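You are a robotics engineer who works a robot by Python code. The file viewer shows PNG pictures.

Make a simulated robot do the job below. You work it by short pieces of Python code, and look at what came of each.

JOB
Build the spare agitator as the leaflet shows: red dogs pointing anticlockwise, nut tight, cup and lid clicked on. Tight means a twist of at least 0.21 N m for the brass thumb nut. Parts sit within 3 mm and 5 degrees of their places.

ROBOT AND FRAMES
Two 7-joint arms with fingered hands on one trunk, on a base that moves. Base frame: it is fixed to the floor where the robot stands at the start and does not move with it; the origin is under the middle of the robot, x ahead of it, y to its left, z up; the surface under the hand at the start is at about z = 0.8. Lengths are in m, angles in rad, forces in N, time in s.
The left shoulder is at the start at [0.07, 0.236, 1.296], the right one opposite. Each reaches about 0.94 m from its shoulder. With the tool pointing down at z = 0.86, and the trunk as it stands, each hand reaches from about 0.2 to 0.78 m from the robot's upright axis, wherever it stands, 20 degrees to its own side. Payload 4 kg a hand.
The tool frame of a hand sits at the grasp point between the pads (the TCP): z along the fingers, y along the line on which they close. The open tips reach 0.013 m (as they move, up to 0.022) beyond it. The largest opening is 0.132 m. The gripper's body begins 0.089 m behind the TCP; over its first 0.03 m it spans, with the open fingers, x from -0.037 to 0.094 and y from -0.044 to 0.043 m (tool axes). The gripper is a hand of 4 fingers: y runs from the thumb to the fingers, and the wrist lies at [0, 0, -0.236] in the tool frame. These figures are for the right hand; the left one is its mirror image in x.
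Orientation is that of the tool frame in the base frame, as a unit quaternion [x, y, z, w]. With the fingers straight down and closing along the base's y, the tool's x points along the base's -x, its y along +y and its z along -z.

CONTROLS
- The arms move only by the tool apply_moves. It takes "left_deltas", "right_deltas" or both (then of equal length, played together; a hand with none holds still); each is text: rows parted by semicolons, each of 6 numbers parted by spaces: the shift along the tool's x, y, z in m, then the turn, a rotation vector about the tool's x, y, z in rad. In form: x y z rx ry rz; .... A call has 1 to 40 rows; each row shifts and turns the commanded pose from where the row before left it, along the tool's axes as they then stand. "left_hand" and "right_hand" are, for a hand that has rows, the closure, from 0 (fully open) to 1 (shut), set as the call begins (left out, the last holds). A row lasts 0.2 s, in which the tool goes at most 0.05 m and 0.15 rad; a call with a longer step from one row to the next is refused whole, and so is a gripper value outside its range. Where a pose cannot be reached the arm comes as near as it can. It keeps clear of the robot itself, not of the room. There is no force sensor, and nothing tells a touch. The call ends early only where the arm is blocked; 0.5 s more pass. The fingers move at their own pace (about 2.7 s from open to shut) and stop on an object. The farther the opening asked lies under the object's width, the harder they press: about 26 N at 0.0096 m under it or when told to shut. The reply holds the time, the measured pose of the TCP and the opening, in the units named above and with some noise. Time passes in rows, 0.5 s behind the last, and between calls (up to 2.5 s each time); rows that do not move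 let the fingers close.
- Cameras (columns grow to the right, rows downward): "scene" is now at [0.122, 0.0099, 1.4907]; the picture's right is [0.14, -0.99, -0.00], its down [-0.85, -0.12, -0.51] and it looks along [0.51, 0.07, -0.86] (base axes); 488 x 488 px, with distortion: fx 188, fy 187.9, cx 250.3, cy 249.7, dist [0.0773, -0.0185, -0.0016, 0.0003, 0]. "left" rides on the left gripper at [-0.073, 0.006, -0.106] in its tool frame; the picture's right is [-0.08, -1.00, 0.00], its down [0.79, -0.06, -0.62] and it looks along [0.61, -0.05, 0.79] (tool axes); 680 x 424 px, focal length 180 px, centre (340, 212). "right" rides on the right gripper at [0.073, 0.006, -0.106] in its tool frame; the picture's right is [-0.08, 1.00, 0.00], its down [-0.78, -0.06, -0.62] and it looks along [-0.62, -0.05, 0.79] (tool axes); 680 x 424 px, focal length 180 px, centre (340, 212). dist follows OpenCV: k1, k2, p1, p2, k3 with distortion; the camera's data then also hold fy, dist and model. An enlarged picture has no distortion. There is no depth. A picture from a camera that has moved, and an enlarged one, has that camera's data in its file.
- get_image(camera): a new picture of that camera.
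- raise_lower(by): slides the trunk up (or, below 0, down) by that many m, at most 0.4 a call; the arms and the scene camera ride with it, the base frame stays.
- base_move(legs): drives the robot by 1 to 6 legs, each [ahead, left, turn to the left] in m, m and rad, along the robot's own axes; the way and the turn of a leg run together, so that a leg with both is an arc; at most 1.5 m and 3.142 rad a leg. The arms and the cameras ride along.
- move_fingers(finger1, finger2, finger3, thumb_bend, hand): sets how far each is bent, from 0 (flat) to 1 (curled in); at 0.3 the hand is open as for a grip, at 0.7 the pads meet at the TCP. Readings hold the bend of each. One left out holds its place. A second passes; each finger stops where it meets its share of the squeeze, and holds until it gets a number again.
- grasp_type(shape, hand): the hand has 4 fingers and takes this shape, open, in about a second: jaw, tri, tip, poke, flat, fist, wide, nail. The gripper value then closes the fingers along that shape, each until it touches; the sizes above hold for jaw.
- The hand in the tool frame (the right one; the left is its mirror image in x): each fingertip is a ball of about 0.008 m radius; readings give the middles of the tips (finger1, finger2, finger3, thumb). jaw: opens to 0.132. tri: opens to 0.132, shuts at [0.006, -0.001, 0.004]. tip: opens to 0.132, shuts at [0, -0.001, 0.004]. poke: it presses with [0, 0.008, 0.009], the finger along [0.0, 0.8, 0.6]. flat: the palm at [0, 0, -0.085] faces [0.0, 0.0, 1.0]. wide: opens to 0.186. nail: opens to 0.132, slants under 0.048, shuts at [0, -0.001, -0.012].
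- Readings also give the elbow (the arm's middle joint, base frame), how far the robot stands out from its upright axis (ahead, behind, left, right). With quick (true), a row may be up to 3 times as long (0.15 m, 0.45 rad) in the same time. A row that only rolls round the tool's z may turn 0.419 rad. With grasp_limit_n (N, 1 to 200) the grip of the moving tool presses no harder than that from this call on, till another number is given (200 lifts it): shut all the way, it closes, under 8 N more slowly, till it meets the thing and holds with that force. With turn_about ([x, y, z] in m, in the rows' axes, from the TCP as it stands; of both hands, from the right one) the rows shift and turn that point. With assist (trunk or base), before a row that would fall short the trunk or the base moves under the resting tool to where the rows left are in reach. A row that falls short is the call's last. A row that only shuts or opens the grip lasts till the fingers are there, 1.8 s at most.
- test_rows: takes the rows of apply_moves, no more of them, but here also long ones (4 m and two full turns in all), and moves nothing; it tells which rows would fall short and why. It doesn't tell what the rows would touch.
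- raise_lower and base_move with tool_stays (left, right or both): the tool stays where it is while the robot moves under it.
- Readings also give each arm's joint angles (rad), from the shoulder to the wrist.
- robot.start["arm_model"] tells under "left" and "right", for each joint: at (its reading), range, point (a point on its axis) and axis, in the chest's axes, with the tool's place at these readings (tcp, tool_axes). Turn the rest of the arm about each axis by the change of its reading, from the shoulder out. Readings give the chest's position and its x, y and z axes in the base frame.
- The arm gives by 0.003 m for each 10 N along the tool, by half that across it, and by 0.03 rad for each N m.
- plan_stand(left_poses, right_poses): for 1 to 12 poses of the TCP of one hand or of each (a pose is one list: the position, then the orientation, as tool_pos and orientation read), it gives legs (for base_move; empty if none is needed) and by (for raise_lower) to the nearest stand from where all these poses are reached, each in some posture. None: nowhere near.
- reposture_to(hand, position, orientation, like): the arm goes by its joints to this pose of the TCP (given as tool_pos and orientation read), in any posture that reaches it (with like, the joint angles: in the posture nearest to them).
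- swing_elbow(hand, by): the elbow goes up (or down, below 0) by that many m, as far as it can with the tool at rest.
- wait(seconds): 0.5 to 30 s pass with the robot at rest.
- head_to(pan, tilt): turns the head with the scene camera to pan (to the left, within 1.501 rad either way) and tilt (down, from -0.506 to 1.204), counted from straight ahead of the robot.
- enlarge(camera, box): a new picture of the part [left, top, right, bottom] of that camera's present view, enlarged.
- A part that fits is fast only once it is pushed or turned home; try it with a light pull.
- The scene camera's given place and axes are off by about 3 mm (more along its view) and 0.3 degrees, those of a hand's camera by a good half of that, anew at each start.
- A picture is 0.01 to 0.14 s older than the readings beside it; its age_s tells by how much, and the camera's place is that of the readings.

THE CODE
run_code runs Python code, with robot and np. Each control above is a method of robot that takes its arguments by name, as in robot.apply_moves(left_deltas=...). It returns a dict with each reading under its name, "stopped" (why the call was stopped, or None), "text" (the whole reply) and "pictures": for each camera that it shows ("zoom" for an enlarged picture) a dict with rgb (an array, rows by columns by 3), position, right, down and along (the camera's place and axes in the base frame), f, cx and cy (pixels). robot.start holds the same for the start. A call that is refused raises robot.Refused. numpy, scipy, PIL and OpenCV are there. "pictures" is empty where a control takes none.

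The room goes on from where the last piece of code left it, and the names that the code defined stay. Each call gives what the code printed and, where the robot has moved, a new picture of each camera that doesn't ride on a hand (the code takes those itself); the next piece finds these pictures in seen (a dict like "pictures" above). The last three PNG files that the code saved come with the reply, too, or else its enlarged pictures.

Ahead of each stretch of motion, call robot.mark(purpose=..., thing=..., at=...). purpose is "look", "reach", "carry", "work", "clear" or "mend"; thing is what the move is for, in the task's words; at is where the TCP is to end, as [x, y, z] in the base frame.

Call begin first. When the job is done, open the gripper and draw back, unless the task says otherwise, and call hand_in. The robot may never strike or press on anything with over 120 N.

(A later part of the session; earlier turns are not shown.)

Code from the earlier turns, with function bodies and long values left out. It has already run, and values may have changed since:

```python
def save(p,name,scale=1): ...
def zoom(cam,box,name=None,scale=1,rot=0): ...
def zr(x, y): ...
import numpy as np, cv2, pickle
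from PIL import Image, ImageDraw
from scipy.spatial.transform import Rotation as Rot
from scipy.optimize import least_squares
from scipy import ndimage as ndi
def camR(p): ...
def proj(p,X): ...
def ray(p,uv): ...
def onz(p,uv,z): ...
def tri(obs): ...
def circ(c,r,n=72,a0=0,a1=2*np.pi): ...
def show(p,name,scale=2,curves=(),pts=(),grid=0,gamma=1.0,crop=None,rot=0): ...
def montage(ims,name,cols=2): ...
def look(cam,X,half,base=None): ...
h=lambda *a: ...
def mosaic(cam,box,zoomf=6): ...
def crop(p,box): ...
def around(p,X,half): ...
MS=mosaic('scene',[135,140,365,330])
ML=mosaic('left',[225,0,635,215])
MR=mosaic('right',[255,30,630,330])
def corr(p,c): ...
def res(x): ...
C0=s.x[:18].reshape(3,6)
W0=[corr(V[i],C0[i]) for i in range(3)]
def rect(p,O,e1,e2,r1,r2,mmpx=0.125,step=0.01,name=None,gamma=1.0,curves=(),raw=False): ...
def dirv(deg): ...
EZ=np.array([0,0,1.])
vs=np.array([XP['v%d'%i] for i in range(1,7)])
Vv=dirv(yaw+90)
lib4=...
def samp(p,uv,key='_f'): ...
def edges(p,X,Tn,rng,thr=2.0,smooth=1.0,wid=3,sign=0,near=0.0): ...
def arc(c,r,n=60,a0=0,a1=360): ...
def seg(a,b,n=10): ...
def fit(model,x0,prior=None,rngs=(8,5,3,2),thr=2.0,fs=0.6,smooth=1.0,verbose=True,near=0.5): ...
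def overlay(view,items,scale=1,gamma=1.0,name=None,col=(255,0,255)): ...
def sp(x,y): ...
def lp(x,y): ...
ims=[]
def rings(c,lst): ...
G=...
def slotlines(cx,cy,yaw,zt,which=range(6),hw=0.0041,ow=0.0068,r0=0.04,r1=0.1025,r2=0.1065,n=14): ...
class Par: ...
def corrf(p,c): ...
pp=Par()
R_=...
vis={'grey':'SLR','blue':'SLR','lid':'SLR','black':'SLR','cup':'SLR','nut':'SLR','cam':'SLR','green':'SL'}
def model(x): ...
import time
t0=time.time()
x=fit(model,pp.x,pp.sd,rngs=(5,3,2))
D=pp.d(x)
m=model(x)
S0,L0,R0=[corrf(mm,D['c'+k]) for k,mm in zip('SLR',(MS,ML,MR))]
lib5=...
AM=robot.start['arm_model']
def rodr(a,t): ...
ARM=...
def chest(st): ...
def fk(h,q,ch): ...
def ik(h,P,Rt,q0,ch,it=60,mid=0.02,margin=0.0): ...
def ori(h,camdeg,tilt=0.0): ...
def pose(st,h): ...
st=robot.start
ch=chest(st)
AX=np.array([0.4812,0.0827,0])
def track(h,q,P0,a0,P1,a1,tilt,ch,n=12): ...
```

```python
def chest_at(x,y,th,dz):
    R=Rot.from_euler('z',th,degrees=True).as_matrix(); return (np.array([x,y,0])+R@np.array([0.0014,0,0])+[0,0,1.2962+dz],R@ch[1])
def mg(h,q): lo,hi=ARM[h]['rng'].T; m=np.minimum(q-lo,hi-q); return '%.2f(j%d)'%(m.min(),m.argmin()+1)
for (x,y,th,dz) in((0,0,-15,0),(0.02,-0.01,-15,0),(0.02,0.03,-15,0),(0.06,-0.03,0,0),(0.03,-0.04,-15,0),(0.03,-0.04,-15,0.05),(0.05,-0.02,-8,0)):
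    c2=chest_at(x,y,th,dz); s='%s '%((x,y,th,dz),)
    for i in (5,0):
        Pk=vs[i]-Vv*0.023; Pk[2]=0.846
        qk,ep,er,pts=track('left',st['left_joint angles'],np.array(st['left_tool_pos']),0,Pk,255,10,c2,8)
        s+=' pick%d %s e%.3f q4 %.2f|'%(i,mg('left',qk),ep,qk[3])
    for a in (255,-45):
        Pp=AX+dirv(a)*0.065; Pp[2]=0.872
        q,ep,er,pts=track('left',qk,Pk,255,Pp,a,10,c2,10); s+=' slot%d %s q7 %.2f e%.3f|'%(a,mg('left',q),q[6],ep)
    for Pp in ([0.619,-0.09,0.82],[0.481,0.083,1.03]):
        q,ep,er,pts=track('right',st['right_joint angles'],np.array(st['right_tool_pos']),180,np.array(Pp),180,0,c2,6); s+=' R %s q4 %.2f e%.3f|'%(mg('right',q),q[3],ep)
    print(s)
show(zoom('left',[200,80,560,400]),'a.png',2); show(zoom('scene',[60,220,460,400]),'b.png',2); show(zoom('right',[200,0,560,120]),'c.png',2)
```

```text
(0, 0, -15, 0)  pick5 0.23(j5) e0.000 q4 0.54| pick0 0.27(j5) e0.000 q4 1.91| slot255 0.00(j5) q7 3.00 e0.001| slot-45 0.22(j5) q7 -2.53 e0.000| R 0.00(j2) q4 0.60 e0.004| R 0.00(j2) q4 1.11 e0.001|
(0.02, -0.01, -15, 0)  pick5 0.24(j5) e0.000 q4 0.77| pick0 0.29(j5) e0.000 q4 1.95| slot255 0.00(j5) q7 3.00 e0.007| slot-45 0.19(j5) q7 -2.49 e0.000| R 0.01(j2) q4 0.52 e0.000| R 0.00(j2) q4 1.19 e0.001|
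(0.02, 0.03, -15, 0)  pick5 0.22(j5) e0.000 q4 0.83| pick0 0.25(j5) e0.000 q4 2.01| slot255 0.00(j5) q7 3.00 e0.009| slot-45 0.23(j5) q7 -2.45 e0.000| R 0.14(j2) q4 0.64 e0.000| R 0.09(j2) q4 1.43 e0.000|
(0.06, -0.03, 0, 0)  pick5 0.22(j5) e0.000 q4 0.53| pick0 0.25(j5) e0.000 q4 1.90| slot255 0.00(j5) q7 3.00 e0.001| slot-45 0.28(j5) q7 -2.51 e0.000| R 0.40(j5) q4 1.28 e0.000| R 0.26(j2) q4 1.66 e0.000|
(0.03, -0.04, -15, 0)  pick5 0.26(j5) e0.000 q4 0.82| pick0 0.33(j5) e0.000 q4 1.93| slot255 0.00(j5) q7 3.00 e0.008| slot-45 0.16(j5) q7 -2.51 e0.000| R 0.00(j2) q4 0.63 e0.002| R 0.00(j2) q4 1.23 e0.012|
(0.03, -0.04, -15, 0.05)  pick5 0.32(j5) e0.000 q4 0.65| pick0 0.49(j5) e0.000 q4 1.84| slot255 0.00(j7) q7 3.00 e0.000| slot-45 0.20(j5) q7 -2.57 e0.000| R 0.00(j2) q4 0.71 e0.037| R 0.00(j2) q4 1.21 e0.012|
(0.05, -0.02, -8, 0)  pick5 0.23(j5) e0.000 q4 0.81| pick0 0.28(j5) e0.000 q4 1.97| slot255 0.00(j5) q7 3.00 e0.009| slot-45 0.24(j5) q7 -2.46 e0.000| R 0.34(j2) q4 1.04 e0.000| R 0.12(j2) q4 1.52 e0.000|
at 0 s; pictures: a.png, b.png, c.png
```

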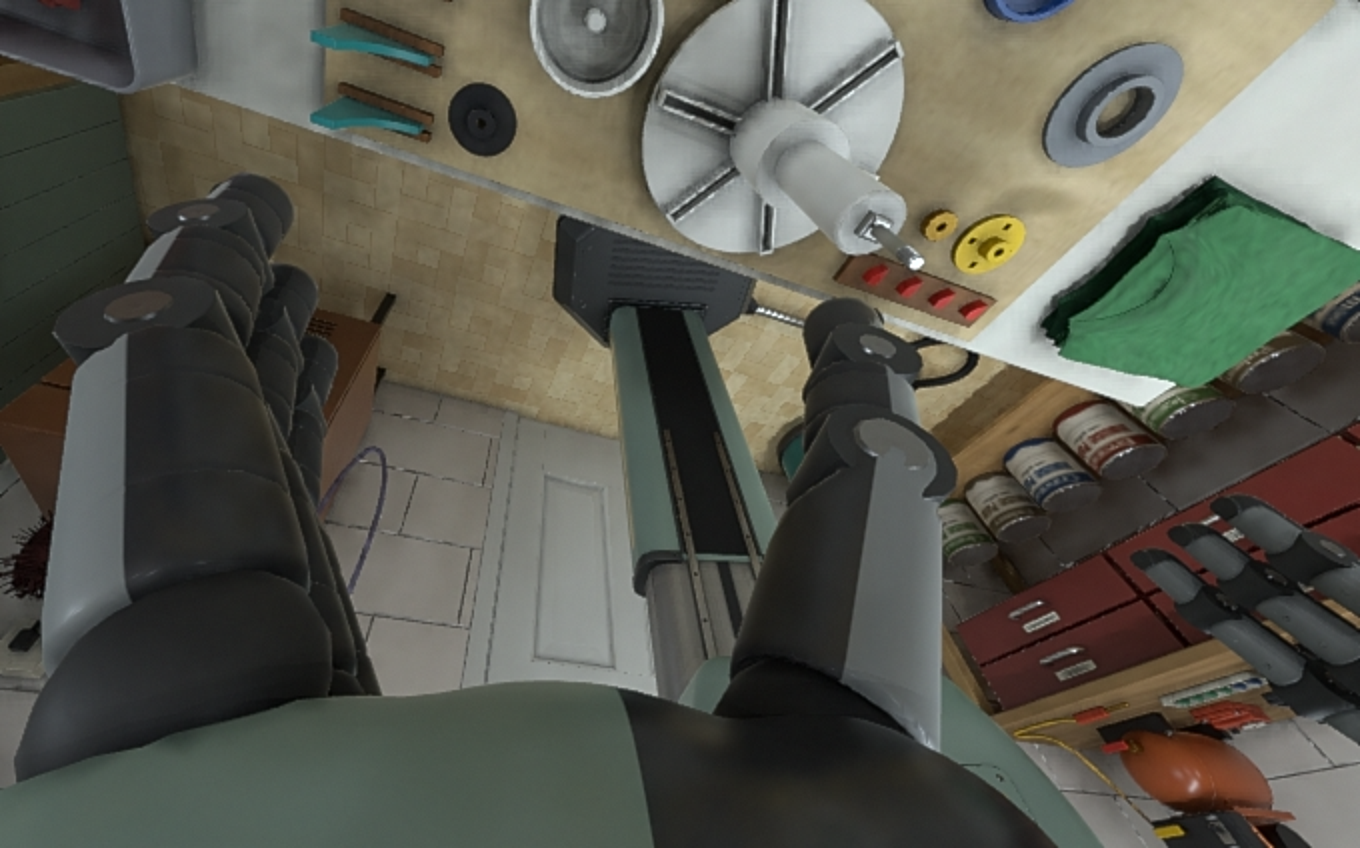

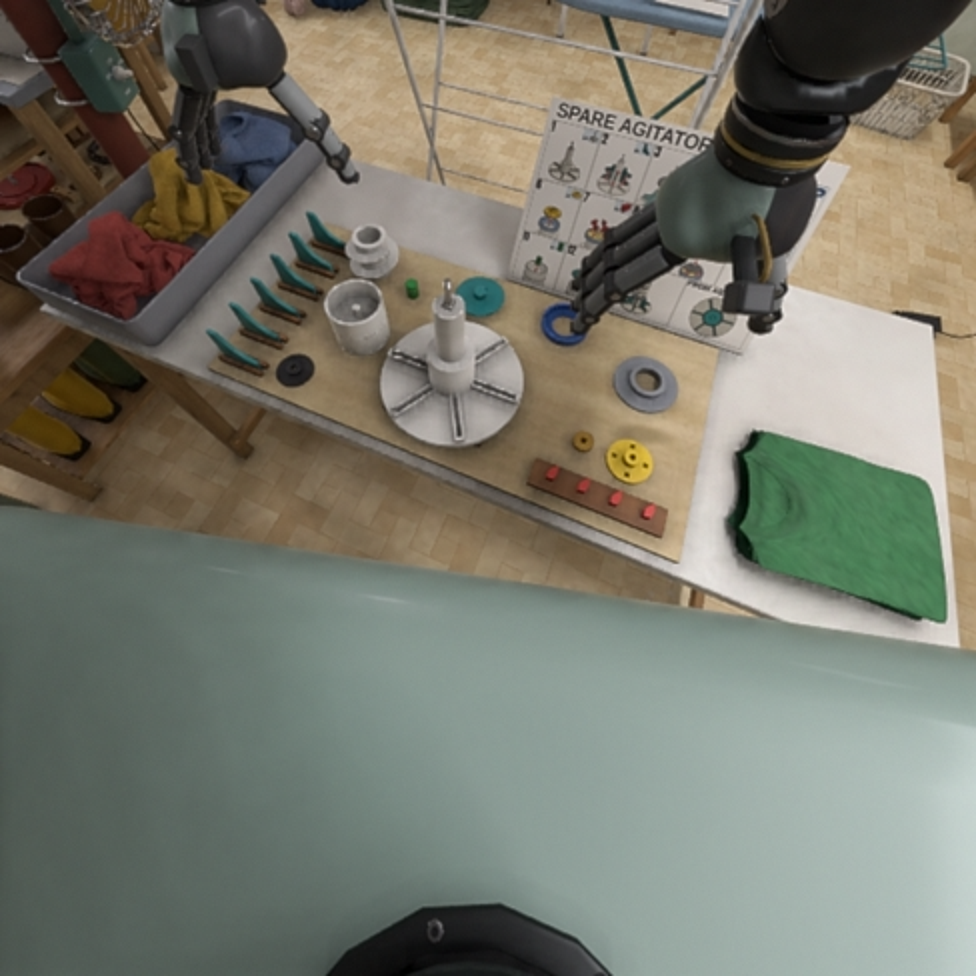

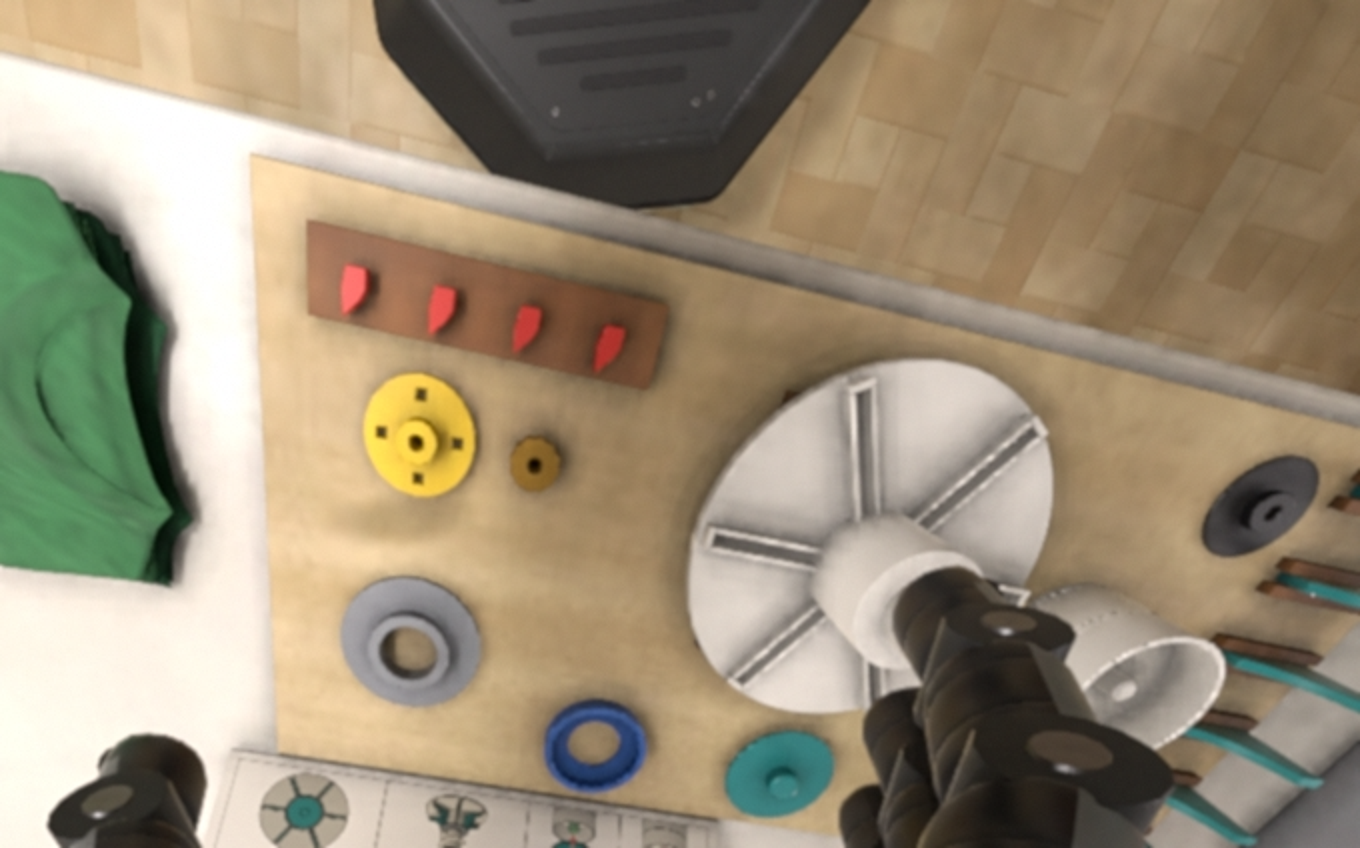

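```python
robot.mark(purpose='reach',thing='vanes',at=[0.584,0.259,1.178])
st=robot.base_move(legs=[[0.075,0,0]])
print(st['text'])
MS1=mosaic('scene',[130,160,375,365]); ML1=mosaic('left',[225,0,635,260]); MR1=mosaic('right',[255,0,630,300])
show(MS1,'a.png',1.2,grid=100);show(ML1,'b.png',0.75,grid=100);show(MR1,'c.png',0.75,grid=100)
```

```text
time_s: 1.7
left_tool_pos: [0.5847, 0.2566, 1.1766]
left_orientation: [0.0, 1.0, 0.0, -0.001]
left_grip_width: 0.1319
left_shape: jaw
left_bend: [0.3, 0.3, 0.3, 0.3]
left_fingertips: [[-0.0228, 0.0741, 0.0053], [-0.0001, 0.0737, 0.0053], [0.0229, 0.0744, 0.0057], [0.0004, -0.0762, 0.0041]]
left_joint angles: [2.382, 0.703, -2.114, 1.815, -1.463, 0.579, -2.166]
left_elbow: [0.3521, 0.4398, 1.4874]
right_tool_pos: [0.4667, -0.1256, 1.1623]
right_orientation: [0.0, 1.0, 0.0, -0.002]
right_grip_width: 0.1319
right_shape: jaw
right_bend: [0.3, 0.3, 0.3, 0.3]
right_fingertips: [[0.0227, 0.0741, 0.0048], [-0.0003, 0.0742, 0.0045], [-0.023, 0.0741, 0.0049], [0.0005, -0.0749, 0.0039]]
right_joint angles: [2.215, 0.611, -1.67, 2.227, -1.461, 0.579, 1.621]
right_elbow: [0.3911, -0.4065, 1.4758]
trunk travel left (down, up): [-0.775, 0.165]
robot x, y, heading: [0.0724, 0.0001, -0.002]
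stands out: [0.61, 0.288, 0.522, 0.476]
chest position: [0.081, 0.0017, 1.295]
chest axes: [[1.0, 0.0, -0.0046], [0.0, 1.0, -0.0004], [0.0046, 0.0004, 1.0]]
head pan, tilt: [0.138, 1.03]
at 2 s; pictures: scene, a.png, b.png, c.png
```

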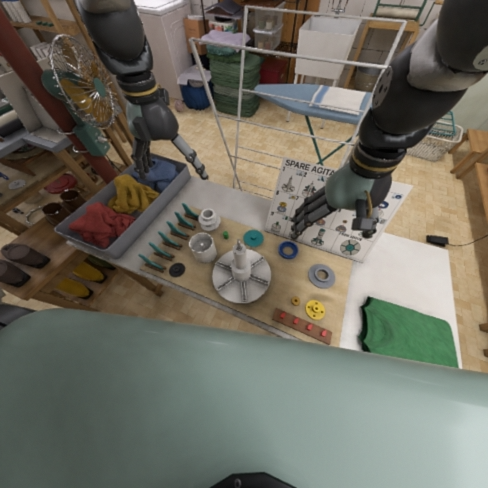

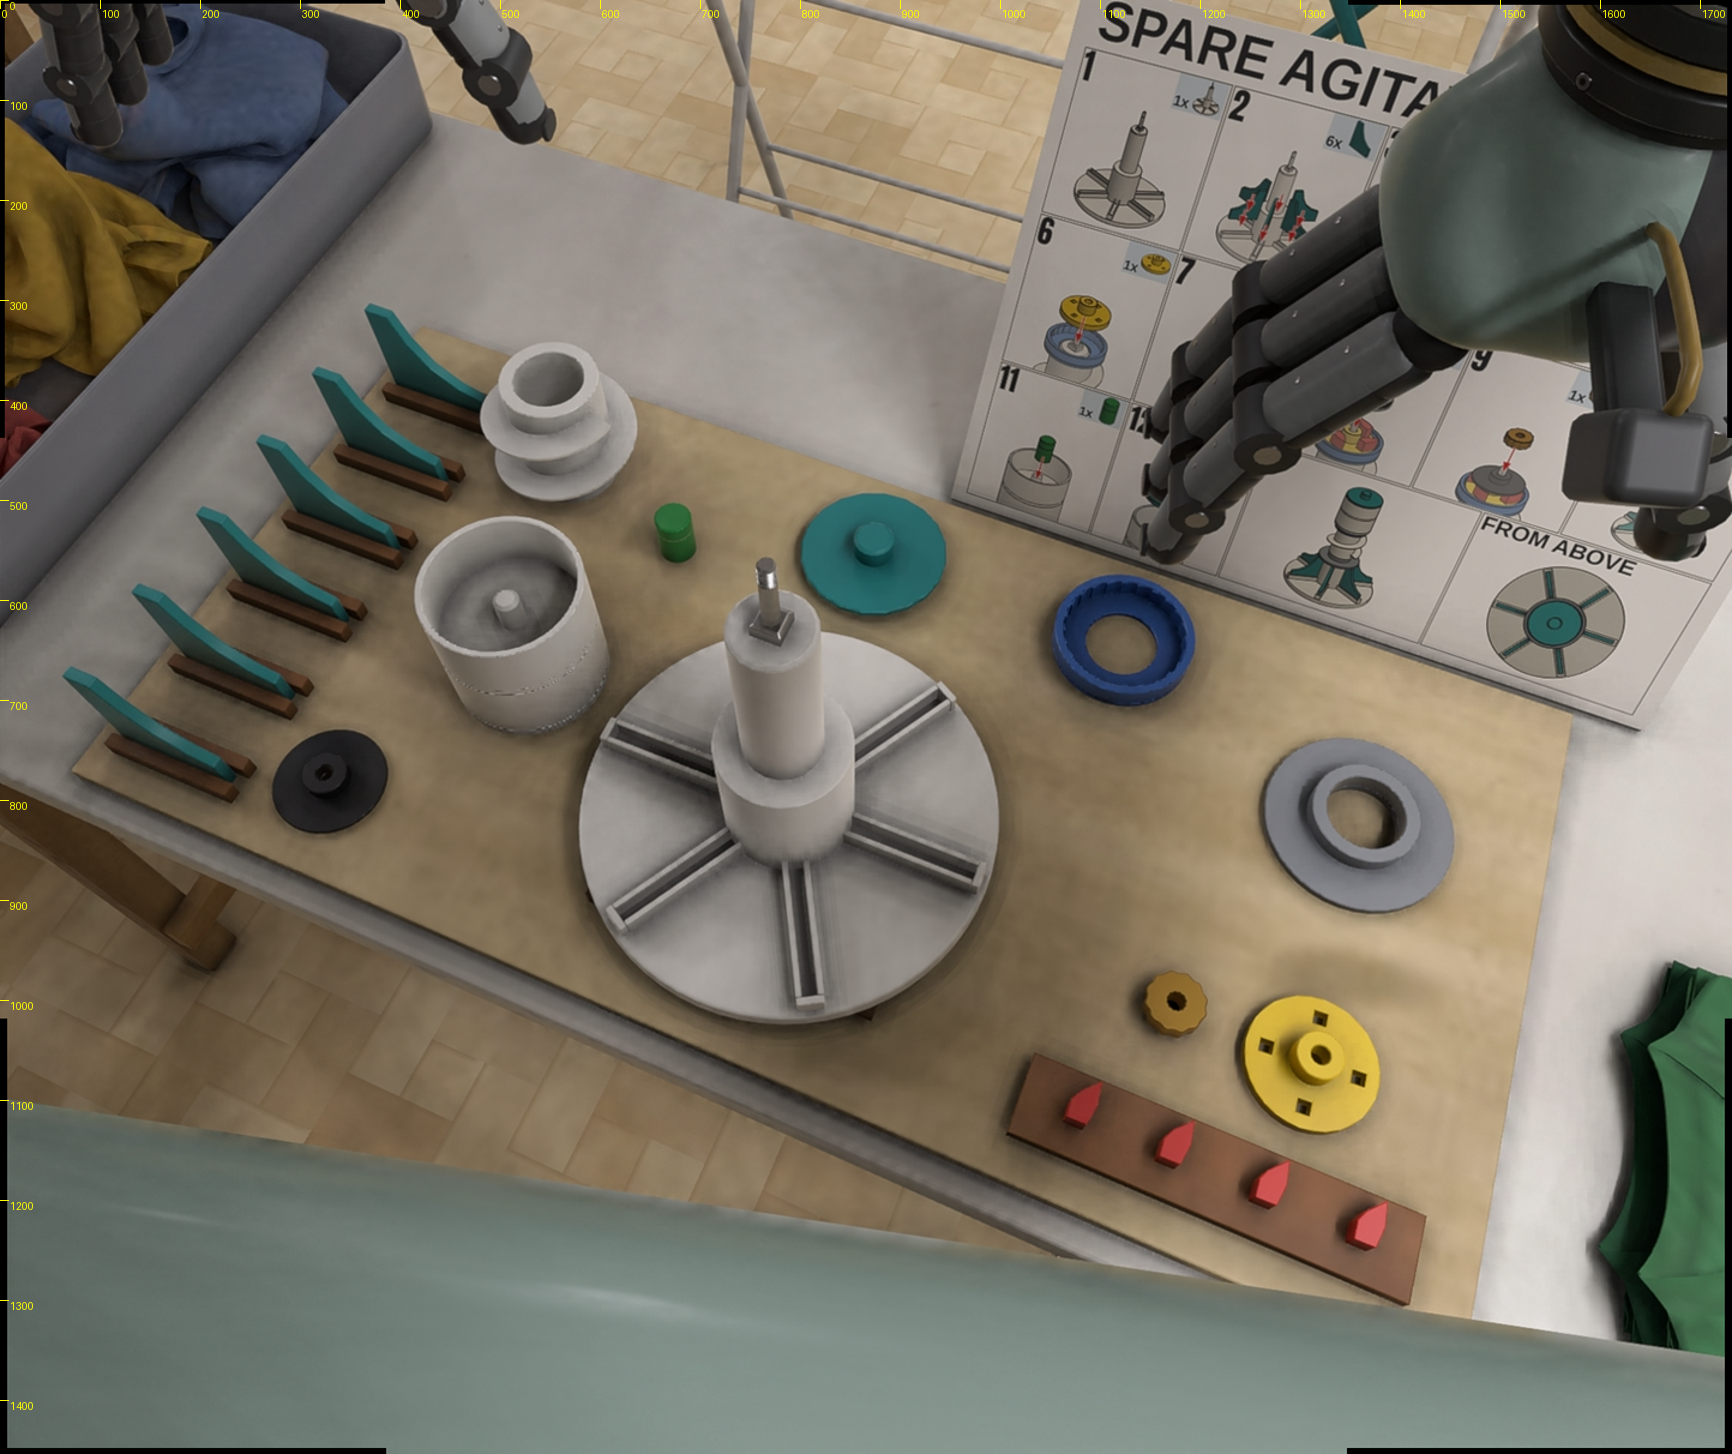

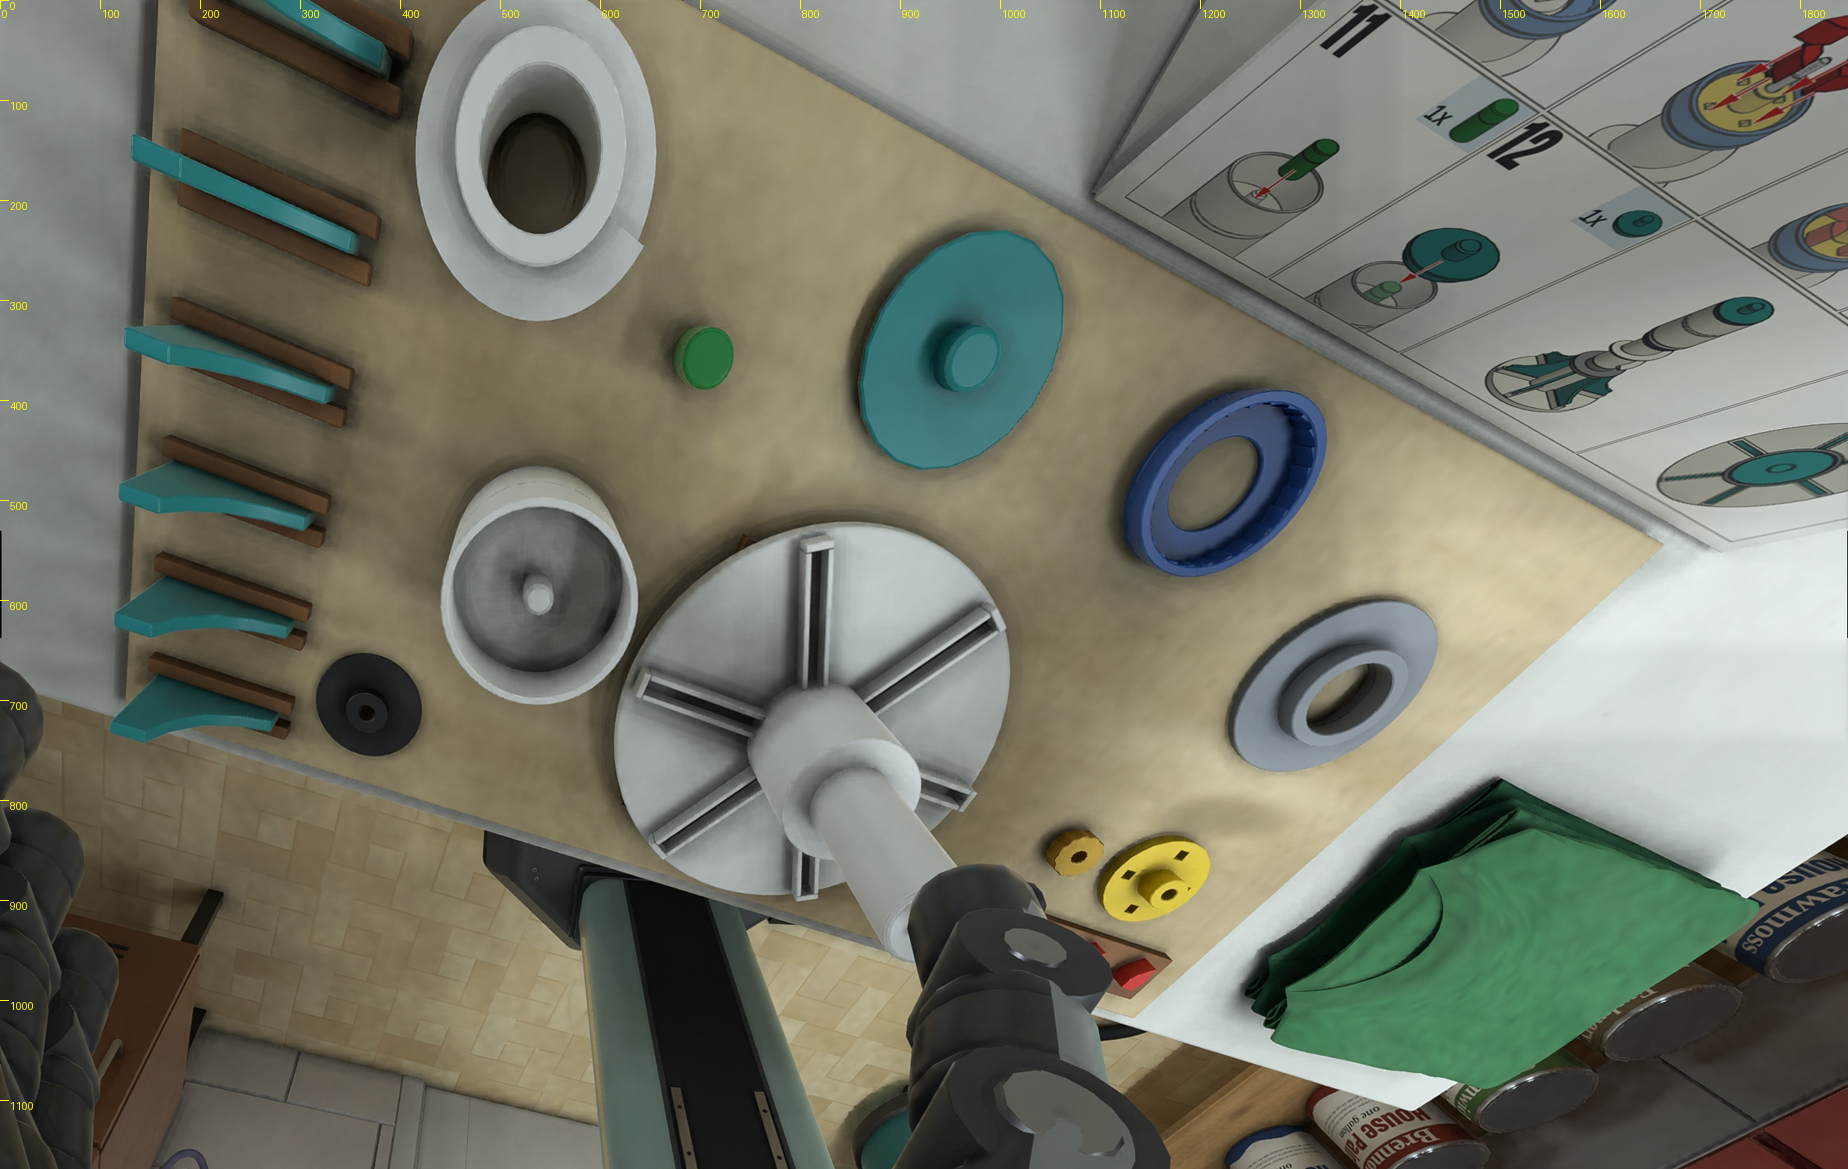

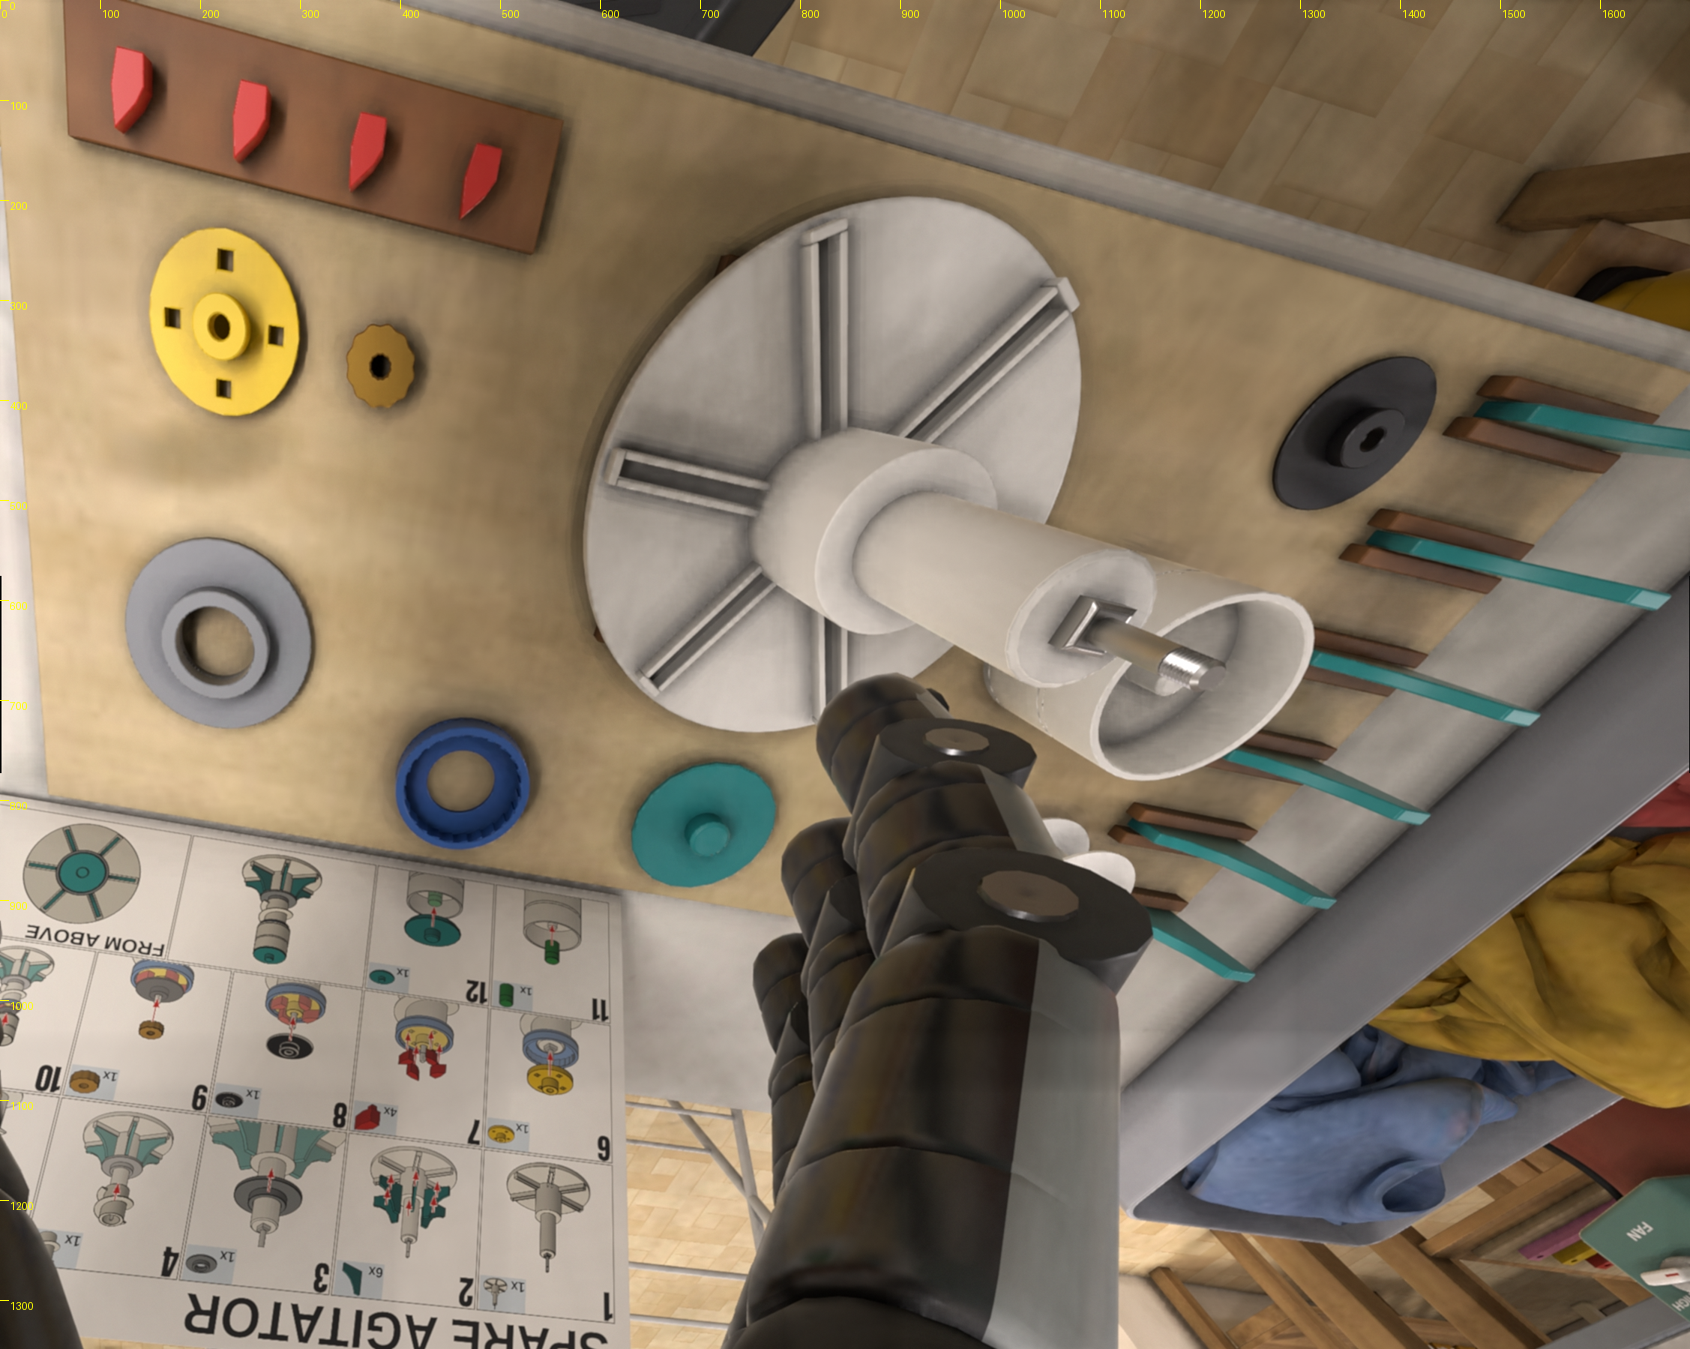

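```python
lib6=r'''
def camR(p):
    if '_R' not in p:
        R=np.array([p['right'],p['down'],p['along']],float).T; u,_,vt=np.linalg.svd(R); p['_R']=u@vt
    return p['_R']
def rv(v):
    t=np.linalg.norm(v); return np.eye(3) if t<1e-12 else rodr(np.asarray(v)/t,t)
def corr(p,c):
    R=camR(p); R2=R@rv(c[3:6]); q=dict(p); q['position']=p['position']+R@np.asarray(c[:3]); q['right'],q['down'],q['along']=R2.T; q['_R']=R2
    return q
def prep(p):
    p['_f']=np.sqrt(p['rgb'].astype(np.float32)/255.)*255; camR(p); return p
def fit(model,x0,prior=None,rngs=(8,5,3,2),thr=2.0,fs=0.5,smooth=1.0,verbose=True,near=0.5,start=None,extra=None,wt=0.5,its=4):
    x0=np.array(x0,float); x=x0.copy() if start is None else np.array(start,float); sd=np.array(prior,float)
    for rng in rngs:
        M=model(x)
        ob=[edges(it[0],*it[1],rng,thr,smooth if rng<7 else max(smooth,1.5),sign=it[2] if len(it)>2 else 0,near=near) for it in M]
        def r(x): return np.concatenate([((proj(it[0],it[1][0])-o[0])*o[1]).sum(1)[o[2]] for it,o in zip(model(x),ob)])
        e=r(x); hs=sd*1e-3; J=np.stack([(r(x+np.eye(len(x))[i]*hs[i])-e)/hs[i] for i in range(len(x))],1)
        if extra is not None:
            e2=extra(x); J2=np.stack([(extra(x+np.eye(len(x))[i]*hs[i])-e2)/hs[i] for i in range(len(x))],1)
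        dx=np.zeros(len(x))
        for k in range(12):
            f=max(fs,rng/3*0.8**k); ee=e+J@dx; w=wt**2/f**2/(1+(ee/f)**2)**1.5
            A=J.T@(J*w[:,None])+np.diag(1/sd**2); b=-J.T@(w*e)-(x-x0)/sd**2
            if extra is not None: A=A+J2.T@J2; b=b-J2.T@e2
            dx=np.linalg.solve(A,b)
        x=x+dx
    e=r(x); fit.sd=np.sqrt(np.diag(np.linalg.inv(A))); fit.ob=ob; fit.n=len(e); fit.med=np.median(abs(e)); fit.inl=np.mean(abs(e)<1)
    if verbose: print('  n',len(e),'of',sum(len(o[2]) for o in ob),'med|e| %.2f'%fit.med,'inl %.2f'%fit.inl)
    return x
def cat(l): return np.vstack([o[0] for o in l]),np.vstack([o[1] for o in l])
def xf(XT,R,p): return XT[0]@R.T+p,XT[1]@R.T
def Rz(deg): return rodr(EZ,np.radians(deg))
def sub(XT,m): return XT[0][m],XT[1][m]
def prism_edges(poly,w0,w1,cam,step=0.003,skip=(),ang=0.02):
    """poly in (a,b) anticlockwise, extruded along c from w0 to w1. cam = camera place in (a,b,c). edges of faces that face the camera"""
    poly=np.asarray(poly); n=len(poly); out=[]
    fr=[]
    for i in range(n):
        d=poly[(i+1)%n]-poly[i]; nr=np.array([d[1],-d[0]])/np.linalg.norm(d); v=cam[:2]-poly[i]; fr.append(nr@v>ang*np.linalg.norm(v))
    for i in range(n):
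        if i in skip: continue
        a,b=poly[i],poly[(i+1)%n]; k=max(2,int(np.linalg.norm(b-a)/step))
        for w,vis in((w0,cam[2]<w0),(w1,cam[2]>w1)):
            if fr[i] or vis: out.append(seg([*a,w],[*b,w],k))
    return out,fr
'''
open('lib6.py','w').write(lib6); exec(lib6)
views=[MS,ML,MR,MS1,ML1,MR1]
for m in views: prep(m)
# vane frame: a along the length from the tall edge, b up, c = a x b (thickness)
def vane_poly(L=0.067,H=0.08,p=(0.016,0.023,0.060,0.035,0.043,0.051,0.032,0.027)):
    return np.array([(0,0),(L,0),(L,p[7]),(p[5],p[6]),(p[3],p[4]),(p[1],p[2]),(p[0],H),(0,H)])
def vane_R(deg): e=dirv(deg); return np.array([e,EZ,np.cross(e,EZ)]).T
def vane_curves(poly,T,cam,bmin=0.013,step=0.003):
    out,fr=prism_edges(poly,-T/2,T/2,cam,step,skip=(0,))
    L=poly[1,0];H=poly[-1,1]
    if fr[6]: out.append(seg([0,H,-T*.3],[0,H,T*.3],4)); out.append(seg([poly[6,0],H,-T*.3],[poly[6,0],H,T*.3],3))
    if fr[2]: out.append(seg([L,poly[2,1],-T*.3],[L,poly[2,1],T*.3],4))
    XT=cat(out); return XT
pp=Par()
for k in 'SLR': pp.add('c'+k,D['c'+k][:6]*0,([.002,.002,.003]+[.003]*3) if k=='S' else [.0013]*3+[.002]*3)
for i in range(6): pp.add('n%d'%i,np.zeros(6),[.0006]*3+[.0012]*3)
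pp.add('base',D['base'],[.01,.01,2,.01,.001,.003])
for k in('disc','hub','stud'): pp.add(k,D[k],.01)
D['cup']=np.array([0.5575,0.2472,0.044,0.899,0.041,0.899]); D['auger']=np.array([0.697,0.257,0.028,0.899,0.0205,0.899]); D['shaft']=np.array([0.0177,1.021])
pp.add('shaft',D['shaft'],.005)
RK=list(R_)+['auger']
for k in RK: pp.add(k,D[k],.01)
for i in range(6): pp.add('v%d'%i,np.r_[(vs[i]+Vv*0.0075)[:2]],.005)
pp.add('vz',[0.81,255.15,0.0066,0.067,0.08],[.004,1,.001,.002,.0003]); pp.add('vp',(0.016,0.023,0.060,0.035,0.043,0.051,0.032,0.027),.001)
visr={'green':(0,1,3,4),'auger':(0,3,4)}
slotv=[(1,2,3,4,5),(0,1,2,5),(2,3,4,5),(1,2,3,4,5),(0,1,2,5),(2,3,4,5)]
vanev=[range(6),range(4),range(3),range(6),range(5),range(1,4)]
VC={}
def model(x,start=False):
    d=pp.d(x); Wv=[corr(m,d['c'+'SLR'[i%3]]+d['n%d'%i]) for i,m in enumerate(views)]; out=[]; b=d['base']
    poly=vane_poly(d['vz'][3],d['vz'][4],d['vp']); Rv=vane_R(d['vz'][1])
    for i,w in enumerate(Wv):
        l=[slotlines(b[0],b[1],b[2],b[3],slotv[i],hw=b[4],r1=b[5],r0=0.05),arc([b[0],b[1],d['disc'][0]],d['disc'][1],90),arc([b[0],b[1],d['hub'][0]],d['hub'][1],40)]
        if i in(0,1,3,5): l+=[arc([b[0],b[1],d['stud'][0]],d['stud'][1],20),arc([b[0],b[1],d['shaft'][1]],d['shaft'][0],30)]
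        for k in RK:
            v=d[k]
            if i in visr.get(k,range(6)):
                for r,z in v[2:].reshape(-1,2): l.append(arc([v[0],v[1],z],r,40 if r>0.01 else 20))
        for j in vanev[i]:
            O=np.r_[d['v%d'%j],d['vz'][0]]
            cam=(views[i]['position']-np.r_[(vs[j]+Vv*0.0075)[:2],0.81])@vane_R(255.15)
            XT=vane_curves(poly,d['vz'][2],cam,step=0.00401)
            key=(i,j)
            if key not in VC: VC[key]=(XT[0][:,1]>0.02)
            if len(VC[key])!=len(XT[0]): XT=VC[key,'l']
            VC[key,'l']=XT
            l.append(xf(sub(XT,VC[key]),Rv,O))
        out.append((w,cat(l)))
    return out
xs=np.array(pp.x)
for n,i,k in pp.n:
    if n in('cS','cL','cR'): xs[i:i+k]=D[n][:6]
t0=time.time()
x=fit(model,pp.x,pp.sd,rngs=(8,6,4,3,2,2),start=xs)
D1=pp.d(x); SD=pp.d(fit.sd)
for k,v in D1.items(): print(k,v,SD[k] if k in('base','cL','cR','vz') else '')
print(time.time()-t0)
m=model(x)
overlay(m[3][0],[m[3][1]],1.25,name='a.png'); overlay(crop(m[4][0],[100,0,1900,1300]),[m[4][1]],1,name='b.png')
for i in range(3):
    r=robot.get_image(camera='left'); print(r.get('time_s'),r.get('left_tool_pos'),r['pictures']['left']['position'])
```

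```text
n 4765 of 6901 med|e| 0.14 inl 0.98
cS [-0.0008 -0.002  -0.0014  0.0023  0.0005 -0.0005] 
cL [ 0.0015 -0.0017  0.0026 -0.0017 -0.0012  0.0017] [0.0009 0.0009 0.0009 0.0008 0.001  0.0011]
cR [ 0.0017  0.001  -0.0014 -0.0013  0.0014 -0.0028] [0.001  0.0009 0.0009 0.0009 0.001  0.0011]
n0 [-0.      0.0003 -0.0006  0.0004 -0.0001 -0.0001] 
n1 [-0.0002  0.001   0.0008  0.0013 -0.0001  0.001 ] 
n2 [-0.0003 -0.0005 -0.0017 -0.0004  0.0008  0.0002] 
n3 [-0.0001 -0.0005  0.0005 -0.      0.0002 -0.    ] 
n4 [ 0.0005 -0.0014 -0.0003 -0.0019 -0.0004 -0.0004] 
n5 [ 0.0007  0.0007  0.0014 -0.0001 -0.0003 -0.0012] 
base [ 0.48    0.0824 15.0087  0.8495  0.004   0.103 ] [0.0008 0.0008 0.0718 0.0012 0.     0.0002]
disc [0.8367 0.1097] 
hub [0.9152 0.0338] 
stud [1.0672 0.003 ] 
shaft [0.0181 1.0213] 
grey [ 0.5225 -0.2192  0.0499  0.8195  0.0278  0.8313  0.0206  0.8314] 
blue [ 0.6174 -0.0893  0.0399  0.8292  0.0205  0.8173] 
lid [0.6575 0.0608 0.0435 0.8227] 
black [0.471  0.3366 0.0311 0.8155 0.0044 0.825 ] 
cup [0.5565 0.2452 0.0439 0.9014 0.0404 0.9013] 
nut [ 0.4092 -0.1222  0.0045  0.8279] 
cam [ 0.39   -0.1892  0.0324  0.8218  0.0044  0.836 ] 
green [0.6494 0.1792 0.0109 0.8454] 
auger [0.6979 0.2559 0.0287 0.8998 0.0203 0.9   ] 
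v0 [0.4813 0.4541] 
v1 [0.5344 0.4399] 
v2 [0.5875 0.4257] 
v3 [0.6405 0.4114] 
v4 [0.6939 0.3973] 
v5 [0.7466 0.3828] 
vz [  0.8107 254.968    0.0067   0.0668   0.0801] [0.0011 0.0811 0.     0.0002 0.0003]
vp [0.0156 0.0228 0.06   0.0347 0.0428 0.051  0.0319 0.0262] 
47.08424735069275
None None [0.6574 0.2638 1.2826]
None None [0.6574 0.2638 1.2826]
None None [0.6574 0.2638 1.2826]
at 2 s; pictures: a.png, b.png
```

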